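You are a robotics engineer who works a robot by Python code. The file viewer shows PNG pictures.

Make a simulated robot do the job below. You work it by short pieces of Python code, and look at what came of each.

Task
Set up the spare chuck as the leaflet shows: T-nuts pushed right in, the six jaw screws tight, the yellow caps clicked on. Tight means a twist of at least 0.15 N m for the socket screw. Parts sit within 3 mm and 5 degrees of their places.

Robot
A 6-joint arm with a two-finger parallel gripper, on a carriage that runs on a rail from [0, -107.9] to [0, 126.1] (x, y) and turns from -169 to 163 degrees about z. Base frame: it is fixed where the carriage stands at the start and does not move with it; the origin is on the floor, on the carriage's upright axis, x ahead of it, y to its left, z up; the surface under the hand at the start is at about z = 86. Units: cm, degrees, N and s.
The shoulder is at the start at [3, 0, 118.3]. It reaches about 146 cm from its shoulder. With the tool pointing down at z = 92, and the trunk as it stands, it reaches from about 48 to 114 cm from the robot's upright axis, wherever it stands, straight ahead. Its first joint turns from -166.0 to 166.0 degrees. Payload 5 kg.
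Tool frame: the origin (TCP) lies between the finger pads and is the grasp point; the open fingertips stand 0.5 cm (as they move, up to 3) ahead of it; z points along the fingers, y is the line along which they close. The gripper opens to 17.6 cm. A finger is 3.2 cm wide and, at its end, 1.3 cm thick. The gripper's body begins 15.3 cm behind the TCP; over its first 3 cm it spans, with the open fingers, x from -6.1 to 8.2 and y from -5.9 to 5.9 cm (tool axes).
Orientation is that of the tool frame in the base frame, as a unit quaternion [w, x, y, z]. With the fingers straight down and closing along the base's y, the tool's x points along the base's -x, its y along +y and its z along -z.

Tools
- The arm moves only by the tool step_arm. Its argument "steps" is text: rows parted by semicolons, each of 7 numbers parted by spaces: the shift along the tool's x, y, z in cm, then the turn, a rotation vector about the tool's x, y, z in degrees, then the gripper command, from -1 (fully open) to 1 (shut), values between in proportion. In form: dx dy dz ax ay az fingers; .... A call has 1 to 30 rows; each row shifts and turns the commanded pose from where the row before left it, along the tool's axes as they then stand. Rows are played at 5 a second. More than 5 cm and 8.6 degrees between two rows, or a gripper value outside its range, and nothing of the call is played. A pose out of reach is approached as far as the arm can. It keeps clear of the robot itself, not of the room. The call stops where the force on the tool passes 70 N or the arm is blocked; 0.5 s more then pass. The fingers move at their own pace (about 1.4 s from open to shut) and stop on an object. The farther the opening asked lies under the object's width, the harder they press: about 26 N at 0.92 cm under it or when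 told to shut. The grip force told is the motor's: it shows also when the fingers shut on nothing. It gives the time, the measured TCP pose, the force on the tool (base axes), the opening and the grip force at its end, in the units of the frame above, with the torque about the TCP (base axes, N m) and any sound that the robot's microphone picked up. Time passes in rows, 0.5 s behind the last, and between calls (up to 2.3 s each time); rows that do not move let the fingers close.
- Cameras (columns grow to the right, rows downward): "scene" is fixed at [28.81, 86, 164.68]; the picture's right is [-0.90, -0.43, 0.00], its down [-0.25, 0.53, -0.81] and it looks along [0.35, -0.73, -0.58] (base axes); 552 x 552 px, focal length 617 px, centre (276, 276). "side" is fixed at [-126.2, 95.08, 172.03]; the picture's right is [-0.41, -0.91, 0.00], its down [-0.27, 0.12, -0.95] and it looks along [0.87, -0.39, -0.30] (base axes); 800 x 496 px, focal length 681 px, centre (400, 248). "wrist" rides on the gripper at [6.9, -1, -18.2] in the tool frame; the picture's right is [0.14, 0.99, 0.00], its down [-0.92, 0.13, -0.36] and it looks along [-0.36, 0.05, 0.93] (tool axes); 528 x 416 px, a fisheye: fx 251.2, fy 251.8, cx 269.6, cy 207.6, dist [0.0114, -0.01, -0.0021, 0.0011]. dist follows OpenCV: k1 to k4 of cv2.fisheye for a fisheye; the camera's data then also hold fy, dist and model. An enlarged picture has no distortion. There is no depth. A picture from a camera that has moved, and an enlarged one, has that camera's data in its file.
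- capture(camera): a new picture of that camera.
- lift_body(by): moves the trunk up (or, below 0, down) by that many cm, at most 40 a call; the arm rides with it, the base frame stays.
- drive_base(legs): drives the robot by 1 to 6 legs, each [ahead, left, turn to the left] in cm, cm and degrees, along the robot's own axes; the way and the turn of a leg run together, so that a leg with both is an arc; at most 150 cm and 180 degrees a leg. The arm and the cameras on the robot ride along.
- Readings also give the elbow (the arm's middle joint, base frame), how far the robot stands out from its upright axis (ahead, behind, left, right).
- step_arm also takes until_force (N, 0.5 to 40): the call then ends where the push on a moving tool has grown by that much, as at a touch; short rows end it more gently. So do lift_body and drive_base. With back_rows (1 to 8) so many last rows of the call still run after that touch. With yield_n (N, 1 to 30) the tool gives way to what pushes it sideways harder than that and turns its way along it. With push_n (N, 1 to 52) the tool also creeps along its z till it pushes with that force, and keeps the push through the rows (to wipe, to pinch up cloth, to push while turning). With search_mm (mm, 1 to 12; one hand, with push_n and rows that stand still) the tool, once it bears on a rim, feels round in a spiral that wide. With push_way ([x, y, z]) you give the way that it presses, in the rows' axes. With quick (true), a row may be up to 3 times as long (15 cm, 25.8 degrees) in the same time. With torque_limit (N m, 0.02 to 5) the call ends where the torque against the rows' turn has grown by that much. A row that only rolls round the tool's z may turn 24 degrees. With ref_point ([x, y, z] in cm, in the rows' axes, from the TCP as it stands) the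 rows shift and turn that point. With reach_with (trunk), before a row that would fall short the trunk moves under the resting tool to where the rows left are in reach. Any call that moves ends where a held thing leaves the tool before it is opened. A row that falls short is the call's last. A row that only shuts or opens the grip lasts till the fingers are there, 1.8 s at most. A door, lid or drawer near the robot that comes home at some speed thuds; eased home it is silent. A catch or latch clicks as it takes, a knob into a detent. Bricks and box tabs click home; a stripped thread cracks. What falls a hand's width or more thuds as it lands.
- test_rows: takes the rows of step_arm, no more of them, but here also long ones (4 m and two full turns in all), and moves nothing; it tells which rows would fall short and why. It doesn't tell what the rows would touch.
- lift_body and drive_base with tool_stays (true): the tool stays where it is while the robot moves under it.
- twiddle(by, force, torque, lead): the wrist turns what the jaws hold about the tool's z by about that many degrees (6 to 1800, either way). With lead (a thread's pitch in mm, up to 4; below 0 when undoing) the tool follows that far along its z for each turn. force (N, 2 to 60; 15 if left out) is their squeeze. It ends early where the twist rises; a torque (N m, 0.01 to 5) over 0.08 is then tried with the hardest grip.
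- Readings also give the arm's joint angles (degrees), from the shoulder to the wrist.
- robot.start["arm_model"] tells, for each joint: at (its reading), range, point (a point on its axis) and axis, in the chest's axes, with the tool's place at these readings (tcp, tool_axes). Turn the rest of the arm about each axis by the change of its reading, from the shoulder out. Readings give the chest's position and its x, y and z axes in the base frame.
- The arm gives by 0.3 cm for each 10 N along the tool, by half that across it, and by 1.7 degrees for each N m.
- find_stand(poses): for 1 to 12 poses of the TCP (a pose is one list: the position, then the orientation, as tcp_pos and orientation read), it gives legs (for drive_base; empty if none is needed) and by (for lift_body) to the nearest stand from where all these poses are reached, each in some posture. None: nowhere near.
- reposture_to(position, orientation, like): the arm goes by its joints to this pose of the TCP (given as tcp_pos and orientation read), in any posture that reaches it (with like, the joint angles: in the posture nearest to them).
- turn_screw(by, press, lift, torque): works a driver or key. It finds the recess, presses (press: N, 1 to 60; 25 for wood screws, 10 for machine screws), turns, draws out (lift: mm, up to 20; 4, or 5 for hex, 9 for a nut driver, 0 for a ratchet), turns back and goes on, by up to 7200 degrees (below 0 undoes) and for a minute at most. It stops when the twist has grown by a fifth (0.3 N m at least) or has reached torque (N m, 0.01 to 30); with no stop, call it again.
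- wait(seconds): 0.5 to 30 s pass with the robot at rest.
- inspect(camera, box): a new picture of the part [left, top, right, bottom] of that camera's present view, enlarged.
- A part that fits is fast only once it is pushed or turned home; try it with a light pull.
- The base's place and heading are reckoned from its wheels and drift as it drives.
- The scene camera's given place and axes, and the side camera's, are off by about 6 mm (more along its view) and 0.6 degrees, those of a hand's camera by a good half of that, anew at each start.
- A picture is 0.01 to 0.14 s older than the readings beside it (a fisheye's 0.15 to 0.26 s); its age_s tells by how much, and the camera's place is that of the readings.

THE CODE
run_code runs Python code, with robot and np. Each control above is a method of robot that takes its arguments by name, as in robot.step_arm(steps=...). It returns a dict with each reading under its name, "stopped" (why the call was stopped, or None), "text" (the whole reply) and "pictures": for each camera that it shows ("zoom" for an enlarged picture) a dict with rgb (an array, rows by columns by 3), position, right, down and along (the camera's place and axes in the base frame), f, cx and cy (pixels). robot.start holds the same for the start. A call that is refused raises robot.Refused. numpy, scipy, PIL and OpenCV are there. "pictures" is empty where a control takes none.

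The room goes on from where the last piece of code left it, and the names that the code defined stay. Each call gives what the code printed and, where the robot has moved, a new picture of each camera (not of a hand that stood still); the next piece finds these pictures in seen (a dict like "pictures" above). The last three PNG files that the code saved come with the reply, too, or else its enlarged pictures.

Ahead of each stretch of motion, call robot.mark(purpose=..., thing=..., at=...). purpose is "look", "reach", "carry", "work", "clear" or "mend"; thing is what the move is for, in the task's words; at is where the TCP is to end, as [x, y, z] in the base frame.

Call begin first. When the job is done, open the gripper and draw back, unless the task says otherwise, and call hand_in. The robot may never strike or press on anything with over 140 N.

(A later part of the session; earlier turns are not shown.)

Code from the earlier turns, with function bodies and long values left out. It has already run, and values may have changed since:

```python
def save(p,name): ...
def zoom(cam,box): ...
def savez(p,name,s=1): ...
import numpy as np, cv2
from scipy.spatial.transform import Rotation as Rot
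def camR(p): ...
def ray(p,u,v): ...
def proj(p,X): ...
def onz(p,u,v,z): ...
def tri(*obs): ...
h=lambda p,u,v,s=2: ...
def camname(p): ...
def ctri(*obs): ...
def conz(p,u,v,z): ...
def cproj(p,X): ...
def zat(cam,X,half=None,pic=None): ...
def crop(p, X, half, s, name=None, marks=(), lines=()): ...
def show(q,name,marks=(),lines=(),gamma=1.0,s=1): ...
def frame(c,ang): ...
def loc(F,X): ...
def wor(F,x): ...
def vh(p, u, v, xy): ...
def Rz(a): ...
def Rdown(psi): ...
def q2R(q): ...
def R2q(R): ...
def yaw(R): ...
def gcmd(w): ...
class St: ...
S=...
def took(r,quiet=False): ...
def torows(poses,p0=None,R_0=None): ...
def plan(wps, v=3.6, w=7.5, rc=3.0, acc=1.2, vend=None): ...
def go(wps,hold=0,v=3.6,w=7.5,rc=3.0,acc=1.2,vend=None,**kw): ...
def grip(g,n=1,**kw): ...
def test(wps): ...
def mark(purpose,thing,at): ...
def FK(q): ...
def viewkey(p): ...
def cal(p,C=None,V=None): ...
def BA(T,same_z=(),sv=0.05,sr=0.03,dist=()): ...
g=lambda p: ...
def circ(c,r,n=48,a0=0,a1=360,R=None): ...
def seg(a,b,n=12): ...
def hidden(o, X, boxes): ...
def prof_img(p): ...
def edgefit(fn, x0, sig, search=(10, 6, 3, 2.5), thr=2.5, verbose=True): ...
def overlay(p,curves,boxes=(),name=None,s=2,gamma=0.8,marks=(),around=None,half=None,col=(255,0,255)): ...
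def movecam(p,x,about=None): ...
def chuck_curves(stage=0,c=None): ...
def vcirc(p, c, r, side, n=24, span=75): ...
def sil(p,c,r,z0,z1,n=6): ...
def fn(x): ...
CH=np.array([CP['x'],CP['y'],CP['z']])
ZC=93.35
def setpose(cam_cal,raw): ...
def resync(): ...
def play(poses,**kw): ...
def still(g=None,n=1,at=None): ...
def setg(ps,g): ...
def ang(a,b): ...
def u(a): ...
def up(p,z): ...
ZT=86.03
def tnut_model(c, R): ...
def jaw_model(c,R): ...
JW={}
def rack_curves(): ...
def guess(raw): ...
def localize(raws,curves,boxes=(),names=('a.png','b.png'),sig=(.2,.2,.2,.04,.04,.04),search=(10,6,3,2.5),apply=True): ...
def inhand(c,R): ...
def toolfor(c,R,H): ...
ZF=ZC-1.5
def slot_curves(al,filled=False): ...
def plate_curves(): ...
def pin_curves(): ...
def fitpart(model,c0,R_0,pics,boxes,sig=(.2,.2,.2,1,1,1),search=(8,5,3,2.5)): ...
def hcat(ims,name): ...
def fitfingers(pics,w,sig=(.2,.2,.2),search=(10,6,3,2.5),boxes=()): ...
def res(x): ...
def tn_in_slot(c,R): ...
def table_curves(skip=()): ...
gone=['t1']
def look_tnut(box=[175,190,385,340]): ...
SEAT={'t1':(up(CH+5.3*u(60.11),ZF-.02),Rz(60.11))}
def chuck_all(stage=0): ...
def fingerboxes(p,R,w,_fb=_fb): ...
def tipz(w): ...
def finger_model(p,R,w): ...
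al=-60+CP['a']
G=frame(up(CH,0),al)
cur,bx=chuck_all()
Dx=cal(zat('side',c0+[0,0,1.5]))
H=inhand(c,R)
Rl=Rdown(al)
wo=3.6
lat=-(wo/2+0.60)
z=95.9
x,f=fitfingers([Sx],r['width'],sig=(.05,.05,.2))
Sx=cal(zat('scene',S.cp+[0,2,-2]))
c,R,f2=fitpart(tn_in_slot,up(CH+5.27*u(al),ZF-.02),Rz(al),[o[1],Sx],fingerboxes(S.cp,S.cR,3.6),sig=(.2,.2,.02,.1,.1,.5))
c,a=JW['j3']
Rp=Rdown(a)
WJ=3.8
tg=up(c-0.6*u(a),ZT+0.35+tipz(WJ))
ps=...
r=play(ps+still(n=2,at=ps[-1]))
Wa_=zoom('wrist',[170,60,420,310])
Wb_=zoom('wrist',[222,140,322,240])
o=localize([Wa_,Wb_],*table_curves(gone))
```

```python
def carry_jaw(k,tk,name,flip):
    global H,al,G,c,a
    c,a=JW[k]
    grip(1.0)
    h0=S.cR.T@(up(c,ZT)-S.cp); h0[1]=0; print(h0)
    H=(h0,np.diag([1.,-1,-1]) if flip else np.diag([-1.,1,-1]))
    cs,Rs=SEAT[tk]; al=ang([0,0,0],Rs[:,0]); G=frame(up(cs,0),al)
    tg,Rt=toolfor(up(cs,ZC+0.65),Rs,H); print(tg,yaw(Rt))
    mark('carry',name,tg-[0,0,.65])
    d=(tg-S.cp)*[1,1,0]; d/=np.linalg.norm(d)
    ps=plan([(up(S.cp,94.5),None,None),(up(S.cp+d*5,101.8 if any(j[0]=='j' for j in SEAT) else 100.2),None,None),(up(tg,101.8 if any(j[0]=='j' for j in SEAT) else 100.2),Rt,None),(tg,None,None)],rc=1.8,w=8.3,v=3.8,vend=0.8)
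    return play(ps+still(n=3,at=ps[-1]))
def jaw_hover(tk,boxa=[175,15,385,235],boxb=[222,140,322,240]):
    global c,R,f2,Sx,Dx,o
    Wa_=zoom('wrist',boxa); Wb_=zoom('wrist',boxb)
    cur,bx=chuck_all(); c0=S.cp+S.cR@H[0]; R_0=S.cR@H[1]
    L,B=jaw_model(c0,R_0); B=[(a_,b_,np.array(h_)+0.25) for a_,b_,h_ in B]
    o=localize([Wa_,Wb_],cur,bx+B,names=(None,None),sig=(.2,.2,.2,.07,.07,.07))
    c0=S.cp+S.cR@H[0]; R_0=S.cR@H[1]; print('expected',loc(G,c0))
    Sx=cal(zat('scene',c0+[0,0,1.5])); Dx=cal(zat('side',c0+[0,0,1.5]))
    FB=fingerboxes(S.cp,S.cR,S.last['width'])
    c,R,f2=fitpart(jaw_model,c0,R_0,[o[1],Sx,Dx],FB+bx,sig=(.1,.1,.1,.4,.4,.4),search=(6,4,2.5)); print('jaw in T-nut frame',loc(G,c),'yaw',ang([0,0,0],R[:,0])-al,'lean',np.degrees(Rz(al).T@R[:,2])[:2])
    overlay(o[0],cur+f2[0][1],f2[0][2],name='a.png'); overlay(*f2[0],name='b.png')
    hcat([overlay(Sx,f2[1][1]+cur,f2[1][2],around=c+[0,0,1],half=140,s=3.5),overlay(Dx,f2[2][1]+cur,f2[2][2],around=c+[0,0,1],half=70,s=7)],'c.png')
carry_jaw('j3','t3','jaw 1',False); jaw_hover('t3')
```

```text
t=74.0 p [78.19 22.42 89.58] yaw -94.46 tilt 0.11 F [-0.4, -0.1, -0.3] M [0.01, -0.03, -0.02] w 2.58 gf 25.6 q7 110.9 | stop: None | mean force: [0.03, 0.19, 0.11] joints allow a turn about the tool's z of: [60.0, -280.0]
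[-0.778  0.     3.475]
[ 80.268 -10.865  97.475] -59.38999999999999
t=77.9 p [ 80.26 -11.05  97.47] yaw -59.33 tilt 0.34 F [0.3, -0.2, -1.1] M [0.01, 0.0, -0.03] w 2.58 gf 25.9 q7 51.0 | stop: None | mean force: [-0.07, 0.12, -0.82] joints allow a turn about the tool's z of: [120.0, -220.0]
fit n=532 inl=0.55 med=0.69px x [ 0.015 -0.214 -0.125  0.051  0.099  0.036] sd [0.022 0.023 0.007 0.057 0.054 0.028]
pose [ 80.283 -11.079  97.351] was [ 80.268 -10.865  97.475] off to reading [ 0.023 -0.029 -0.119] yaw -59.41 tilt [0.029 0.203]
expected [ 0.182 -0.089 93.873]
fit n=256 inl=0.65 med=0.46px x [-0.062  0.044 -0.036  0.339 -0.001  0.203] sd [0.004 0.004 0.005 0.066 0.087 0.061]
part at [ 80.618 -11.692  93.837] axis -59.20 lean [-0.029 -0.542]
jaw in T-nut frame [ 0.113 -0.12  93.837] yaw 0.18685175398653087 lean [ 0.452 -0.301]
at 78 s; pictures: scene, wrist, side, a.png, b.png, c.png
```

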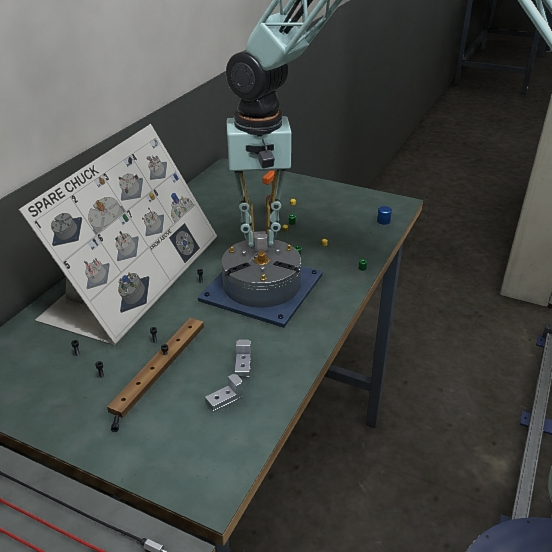

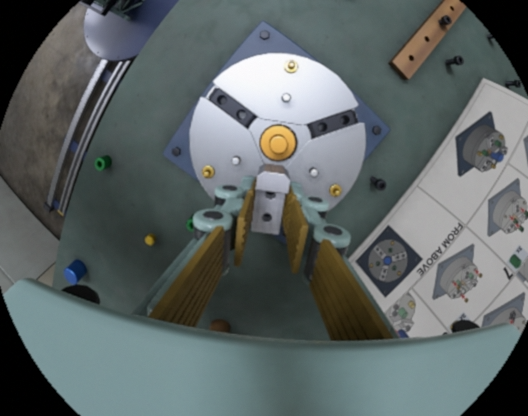

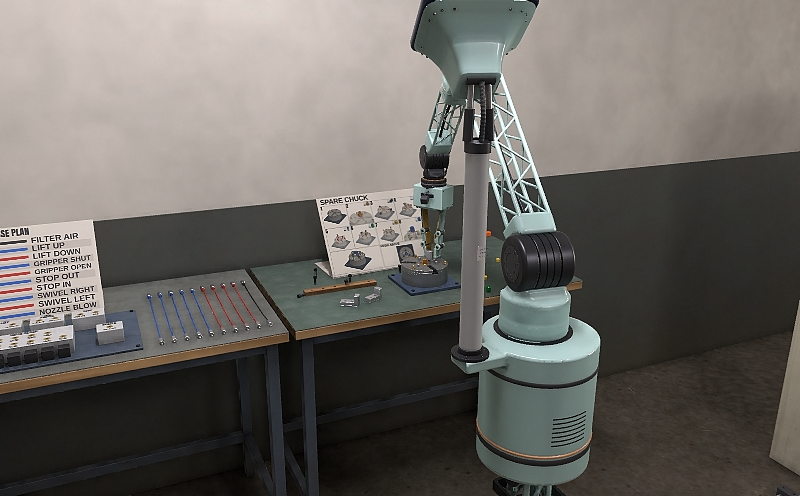

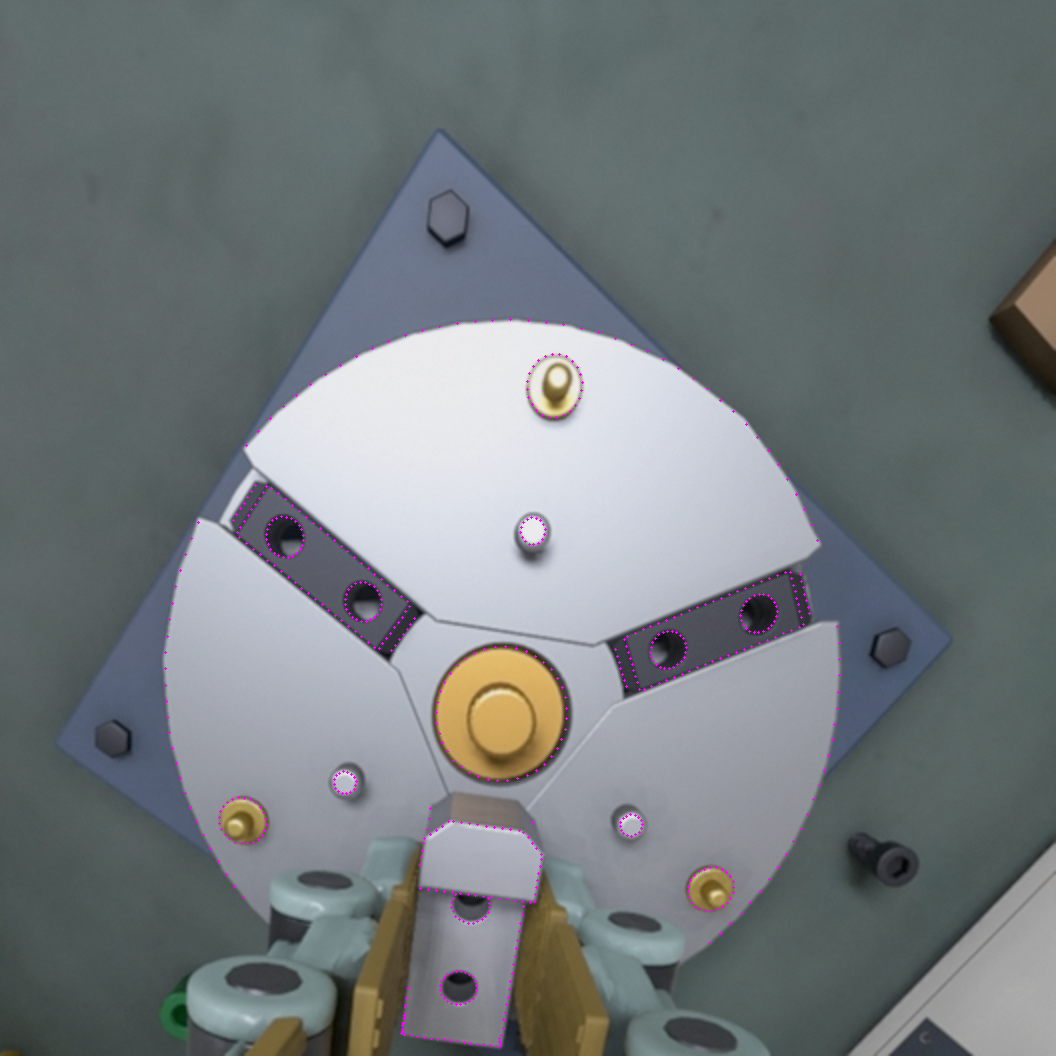

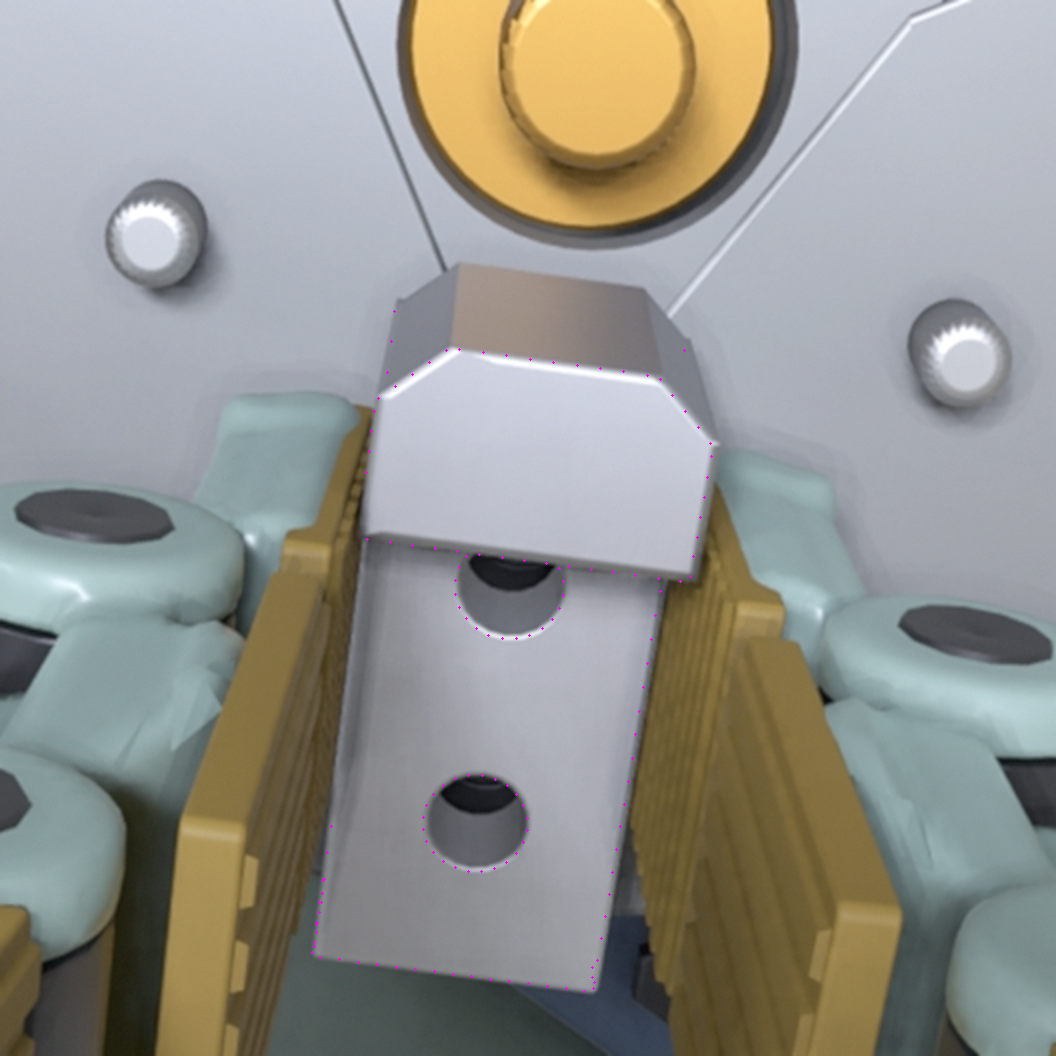

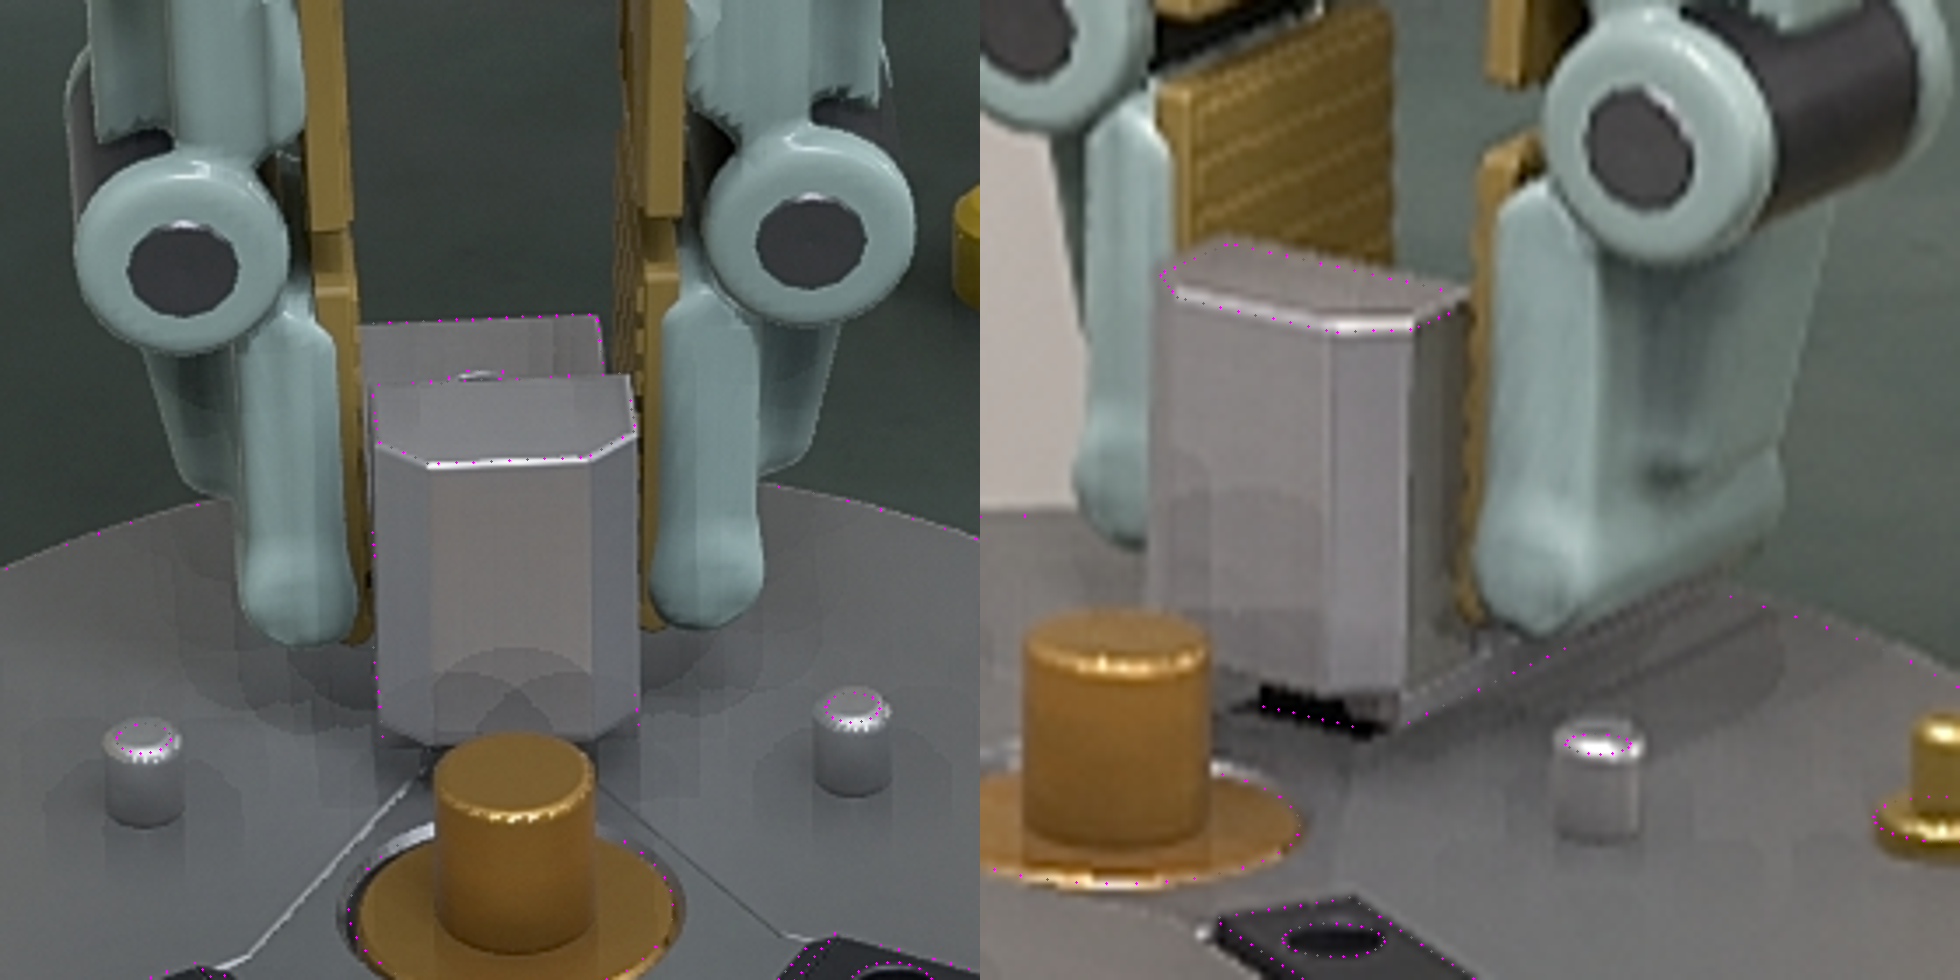

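```python
def jaw_down(tk,name,bias=(0,0)):
    global H
    cs,Rs=SEAT[tk]
    Ry=Rz(ang([0,0,0],R[:,0])); Rc=Rot.from_rotvec(0.6*Rot.from_matrix(R@Ry.T).as_rotvec()).as_matrix()@Ry
    H=inhand(c,Rc); b=Rs@np.array([*bias,0])
    t0,Rt=toolfor(up(cs,c[2]-0.04)+b,Rs,H); t1_,_=toolfor(up(cs,ZC-0.25)+b,Rs,H)
    mark('carry',name,t1_+[0,0,.25])
    n=int(np.ceil((t0[2]-t1_[2])/0.12))
    ps=[(t0,Rt,1.0)]*2+[(t0+(t1_-t0)*(i+1)/n,Rt,1.0) for i in range(n)]
    return play(ps,until_force=4)
jaw_down('t3','jaw 1'); jaw_hover('t3')
```

```text
t=79.8 p [ 80.18 -10.91  96.97] yaw -59.33 tilt 0.34 F [1.4, -1.5, 0.4] M [-0.01, -0.04, 0.04] w 2.58 gf 25.5 q7 51.1 | stop: stopped in row 7: the force on the tool changed by as much as was asked; the commanded pose now lies on the row's line, as far along as the tool got | joints allow a turn about the tool's z of: [120.0, -220.0] stopped in row 7: the force on the tool changed by as much as was asked; the commanded pose now lies on the row's line, as far along as the tool got
  now at [ 80.332 -10.9    96.851]
fit n=529 inl=0.53 med=0.72px x [-0.071 -0.087  0.095  0.06   0.137  0.018] sd [0.022 0.022 0.006 0.056 0.054 0.028]
pose [ 80.261 -10.986  96.945] was [ 80.332 -10.9    96.851] off to reading [ 0.081 -0.076 -0.025] yaw -59.43 tilt [0.124 0.173]
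expected [ 0.026 -0.088 93.433]
fit n=253 inl=0.59 med=0.56px x [-0.02   0.005 -0.     0.2    0.086  0.035] sd [0.004 0.004 0.005 0.067 0.087 0.063]
part at [ 80.581 -11.597  93.432] axis -59.19 lean [-0.026 -0.495]
jaw in T-nut frame [ 0.012 -0.103 93.432] yaw 0.19797876887181332 lean [ 0.413 -0.275]
at 80 s; pictures: scene, wrist, side, a.png, b.png, c.png
```

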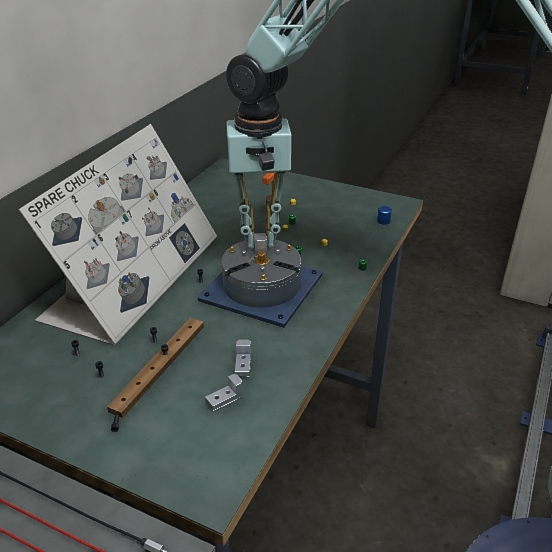

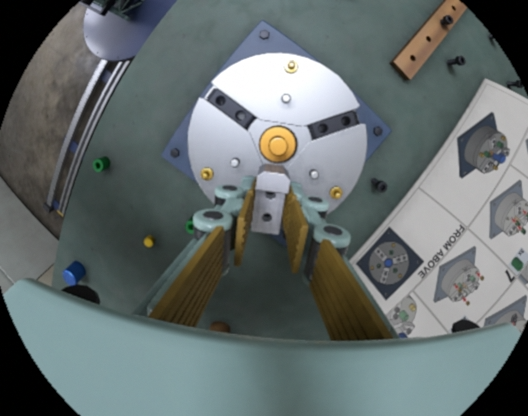

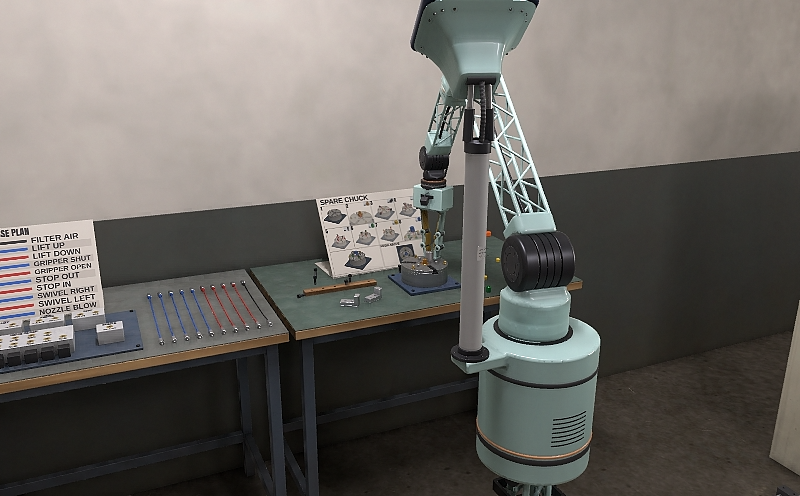

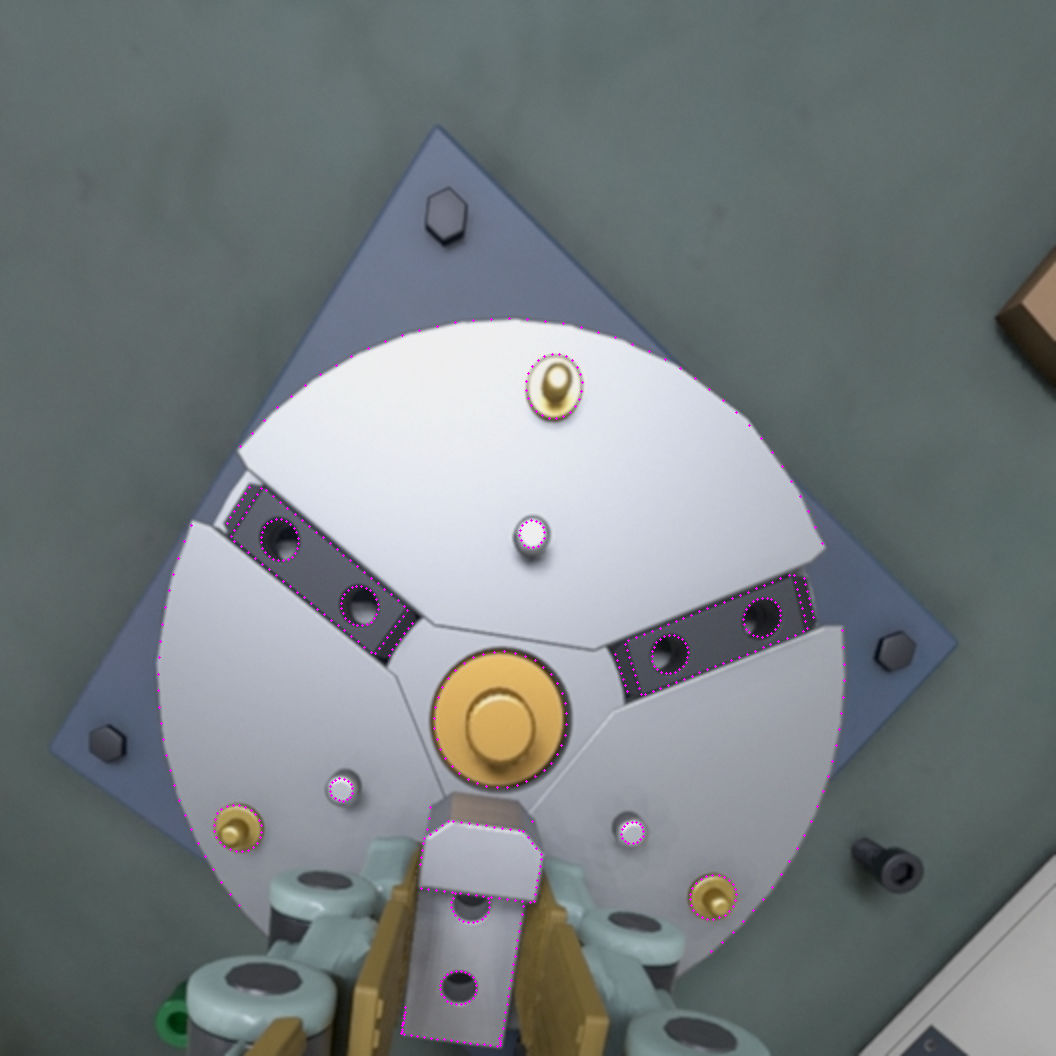

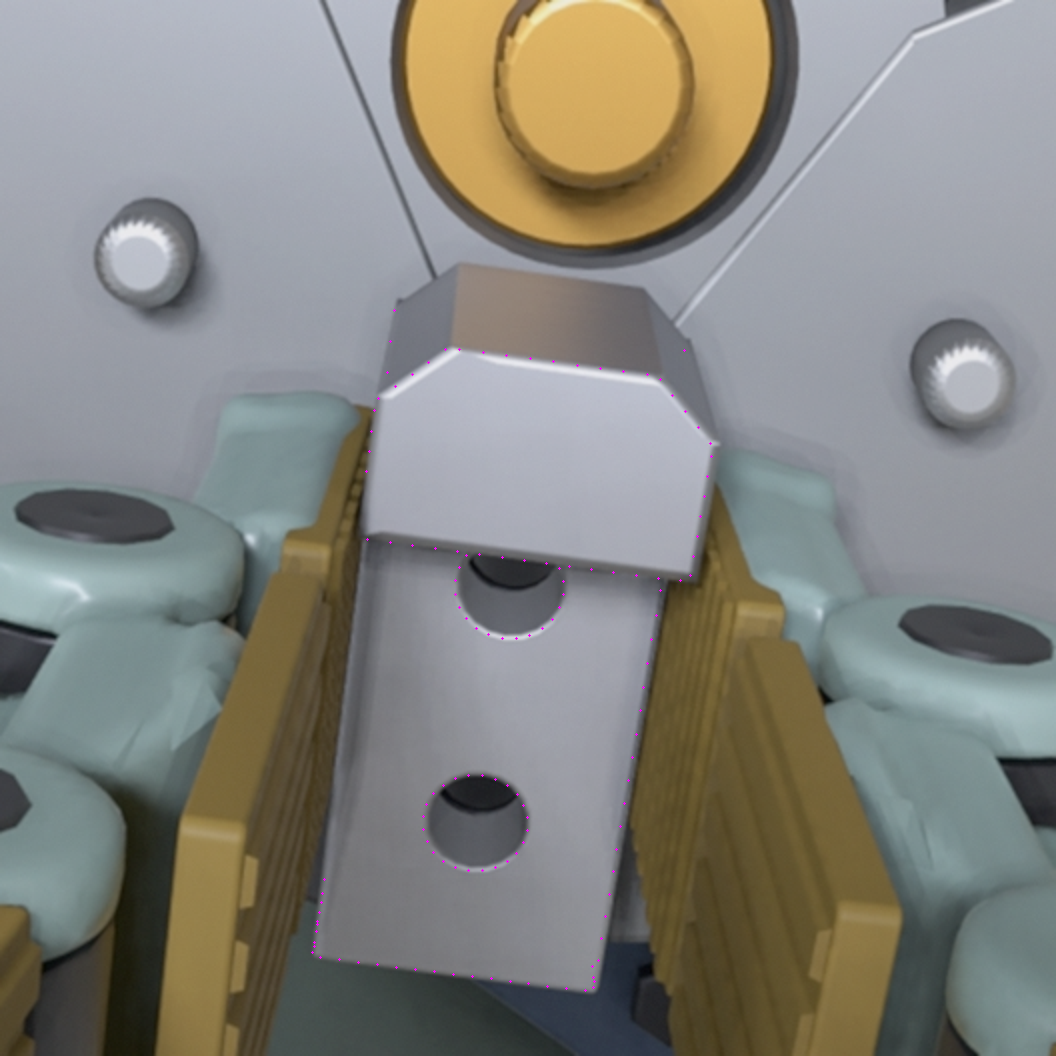

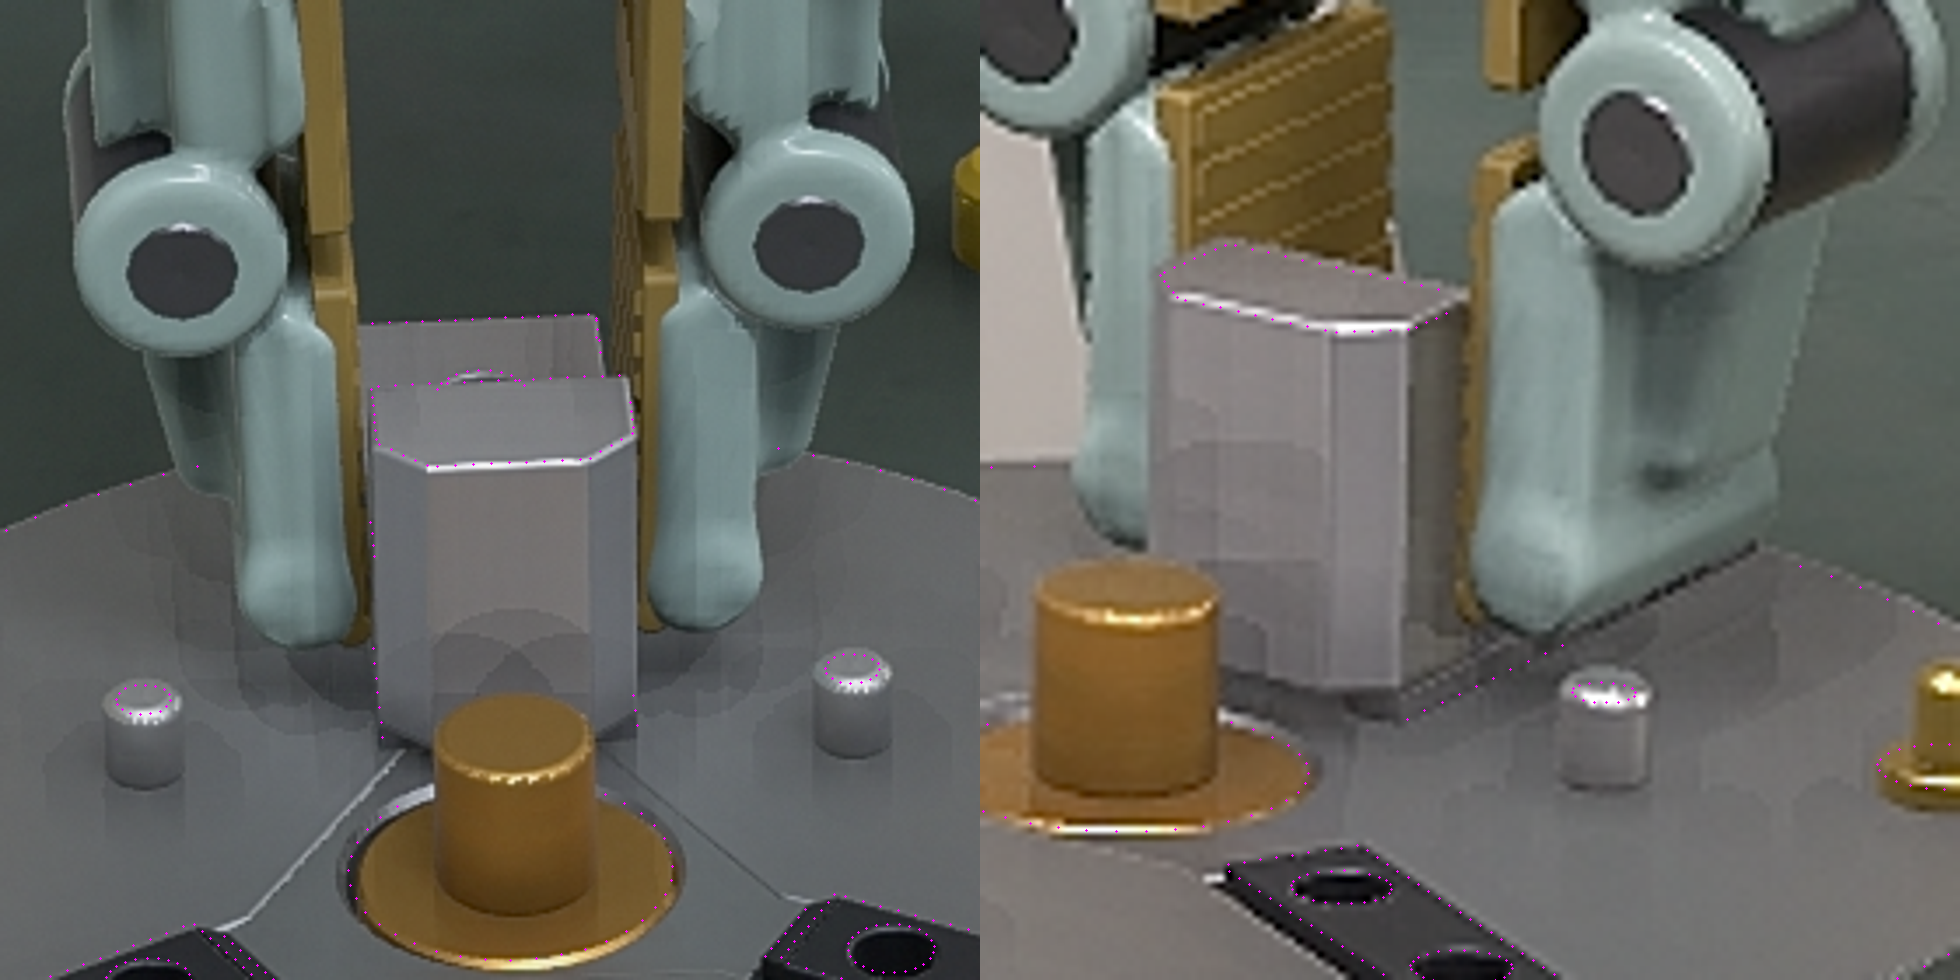

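```python
p1=S.cp+0.085*u(al+90)
ps=[(p1,S.cR,1.0),(p1-[0,0,.08],S.cR,1.0),(p1-[0,0,.16],S.cR,1.0),(p1-[0,0,.16],S.cR,1.0),(p1-[0,0,.16],S.cR,1.0)]
r=play(ps); jaw_hover('t3')
```

```text
t=80.9 p [ 80.31 -10.78  96.97] yaw -59.33 tilt 0.23 F [0.2, 1.1, 2.3] M [-0.07, 0.05, 0.05] w 2.58 gf 26.0 q7 51.2 | stop: None | mean force: [-0.03, 0.13, 1.91] joints allow a turn about the tool's z of: [120.0, -220.0]
fit n=532 inl=0.53 med=0.71px x [-0.002 -0.011  0.158  0.103  0.059  0.001] sd [0.022 0.022 0.006 0.056 0.054 0.027]
pose [ 80.332 -10.954  96.944] was [ 80.334 -10.943  96.785] off to reading [ 0.022 -0.174 -0.026] yaw -59.39 tilt [0.008 0.045]
expected [ 0.038 -0.02  93.431]
fit n=257 inl=0.60 med=0.52px x [ 0.013  0.012 -0.01   0.179 -0.077 -0.068] sd [0.004 0.004 0.005 0.066 0.085 0.058]
part at [ 80.678 -11.565  93.422] axis -59.26 lean [-0.073 -0.346]
jaw in T-nut frame [ 0.034 -0.003 93.422] yaw 0.134840054368091 lean [ 0.261 -0.239]
at 81 s; pictures: scene, wrist, side, a.png, b.png, c.png
```

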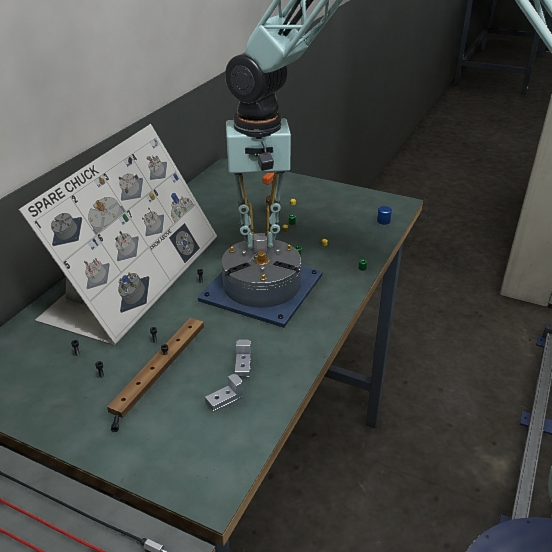

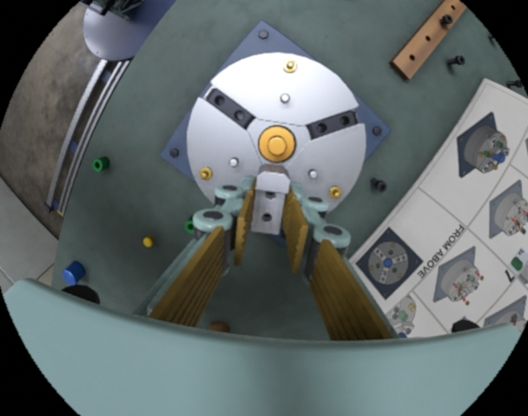

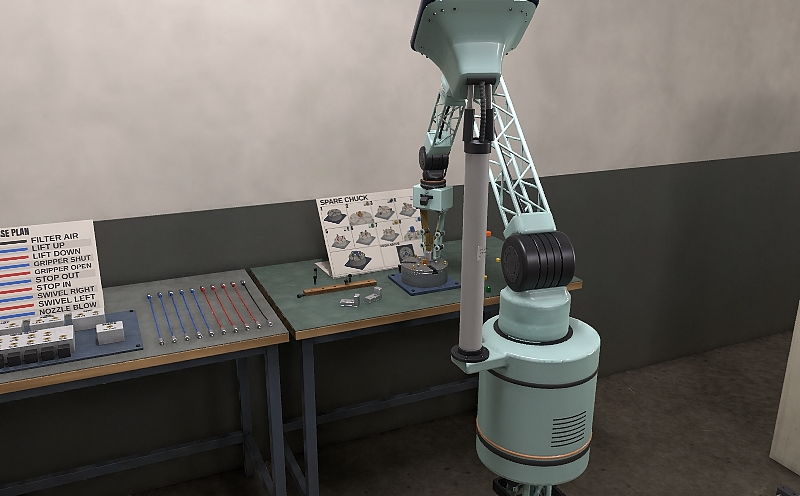

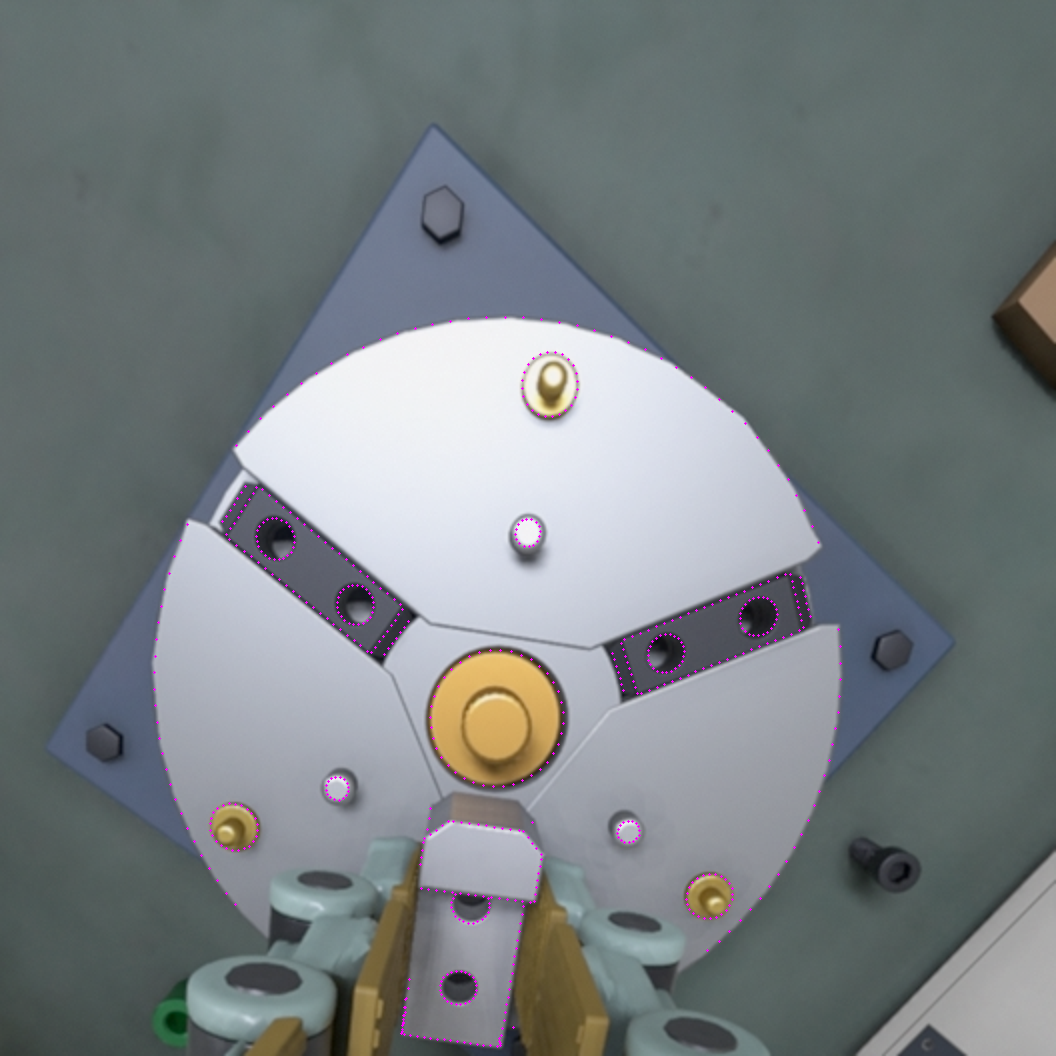

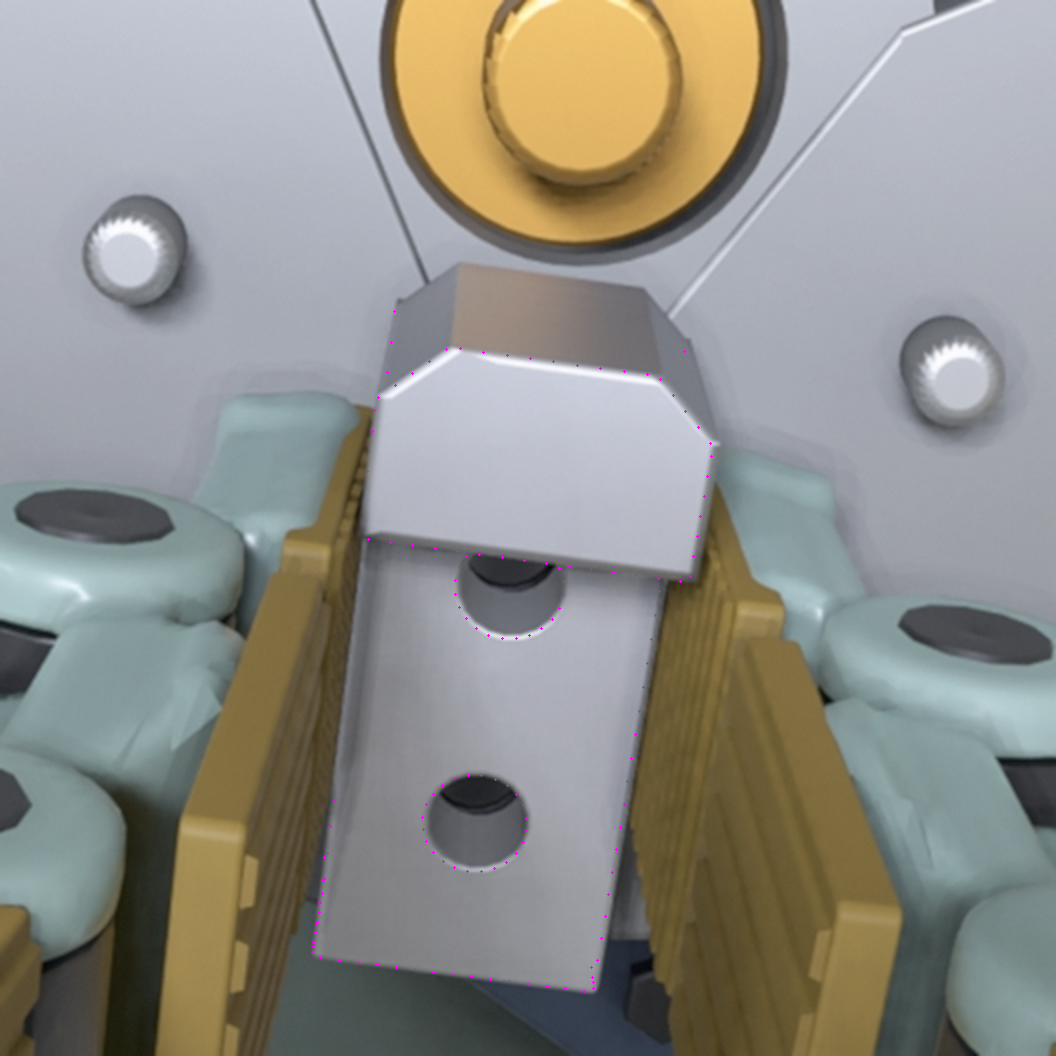

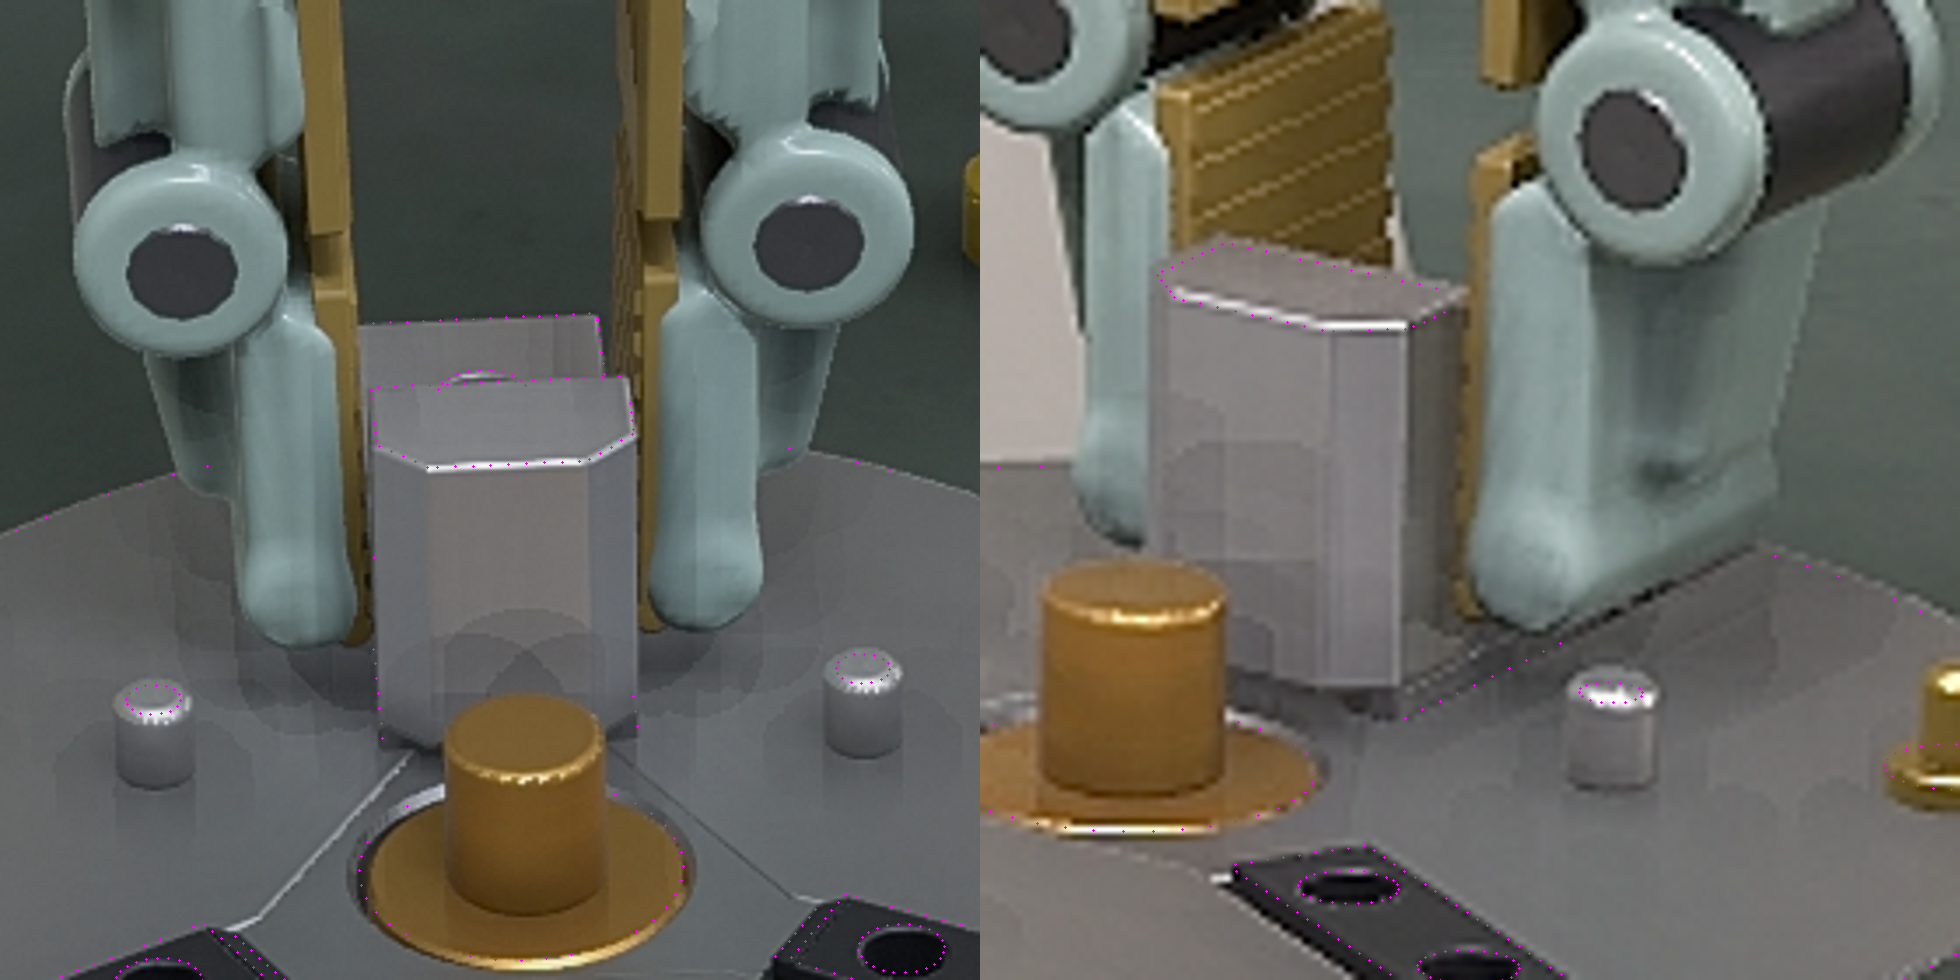

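```python
SEAT['j3']=(up(c,93.41),Rz(ang([0,0,0],R[:,0]))); gone.append('j3')
def fetch_jaw(k,name,flip,prev):
    global c,a,tg,Rp,o
    mark('clear',prev,up(S.cp,101.5))
    grip(gcmd(WJ))
    c,a=JW[k]; Rp=Rdown(a-180 if flip else a)
    tg=up(c-0.6*u(a),ZT+0.4+tipz(WJ))
    mark('reach',name,tg)
    d=(tg-S.cp)*[1,1,0]; d/=np.linalg.norm(d)
    ps=plan([(up(S.cp,102.0),None,None),(up(tg,101.0)-3*d,Rp,None),(up(tg,95.5),None,None),(tg,None,None)],rc=1.6,vend=0.9,w=8.3)
    print(len(ps))
    r=play(ps+still(n=2,at=ps[-1]))
    Wa_=zoom('wrist',[170,60,420,310]); Wb_=zoom('wrist',[222,140,322,240])
    o=localize([Wa_,Wb_],*table_curves(gone)); print('off',S.cR.T@(tg-S.cp))
S.cp=S.cp-[0,0,0.1]
fetch_jaw('j1','jaw 2',True,'jaw 1')
```

```text
t=81.7 p [ 80.33 -10.78  96.75] yaw -60.00 tilt 0.16 F [-0.3, 0.9, 0.3] M [0.0, 0.02, 0.01] w 3.75 gf 0.0 q7 51.7 | stop: None | mean force: [-0.28, 0.2, 0.94] joints allow a turn about the tool's z of: [120.0, -220.0]
16
t=85.4 p [70.38 15.67 89.15] yaw -65.00 tilt 0.11 F [-0.6, -0.7, -0.2] M [-0.01, -0.04, -0.05] w 3.75 gf 0.2 q7 78.3 | stop: None | mean force: [-0.18, -0.18, -0.25] joints allow a turn about the tool's z of: [90.0, -250.0]
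fit n=535 inl=0.73 med=0.49px x [-0.028 -0.056 -0.469  0.031 -0.112  0.156] sd [0.011 0.013 0.007 0.035 0.03  0.017]
pose [70.326 15.511 88.964] was [70.354 15.566 89.432] off to reading [-0.054 -0.159 -0.186] yaw -64.97 tilt [-0.169 -0.07 ]
off [ 0.039  0.047 -0.469]
at 85 s; pictures: scene, wrist, side, a.png, b.png
```

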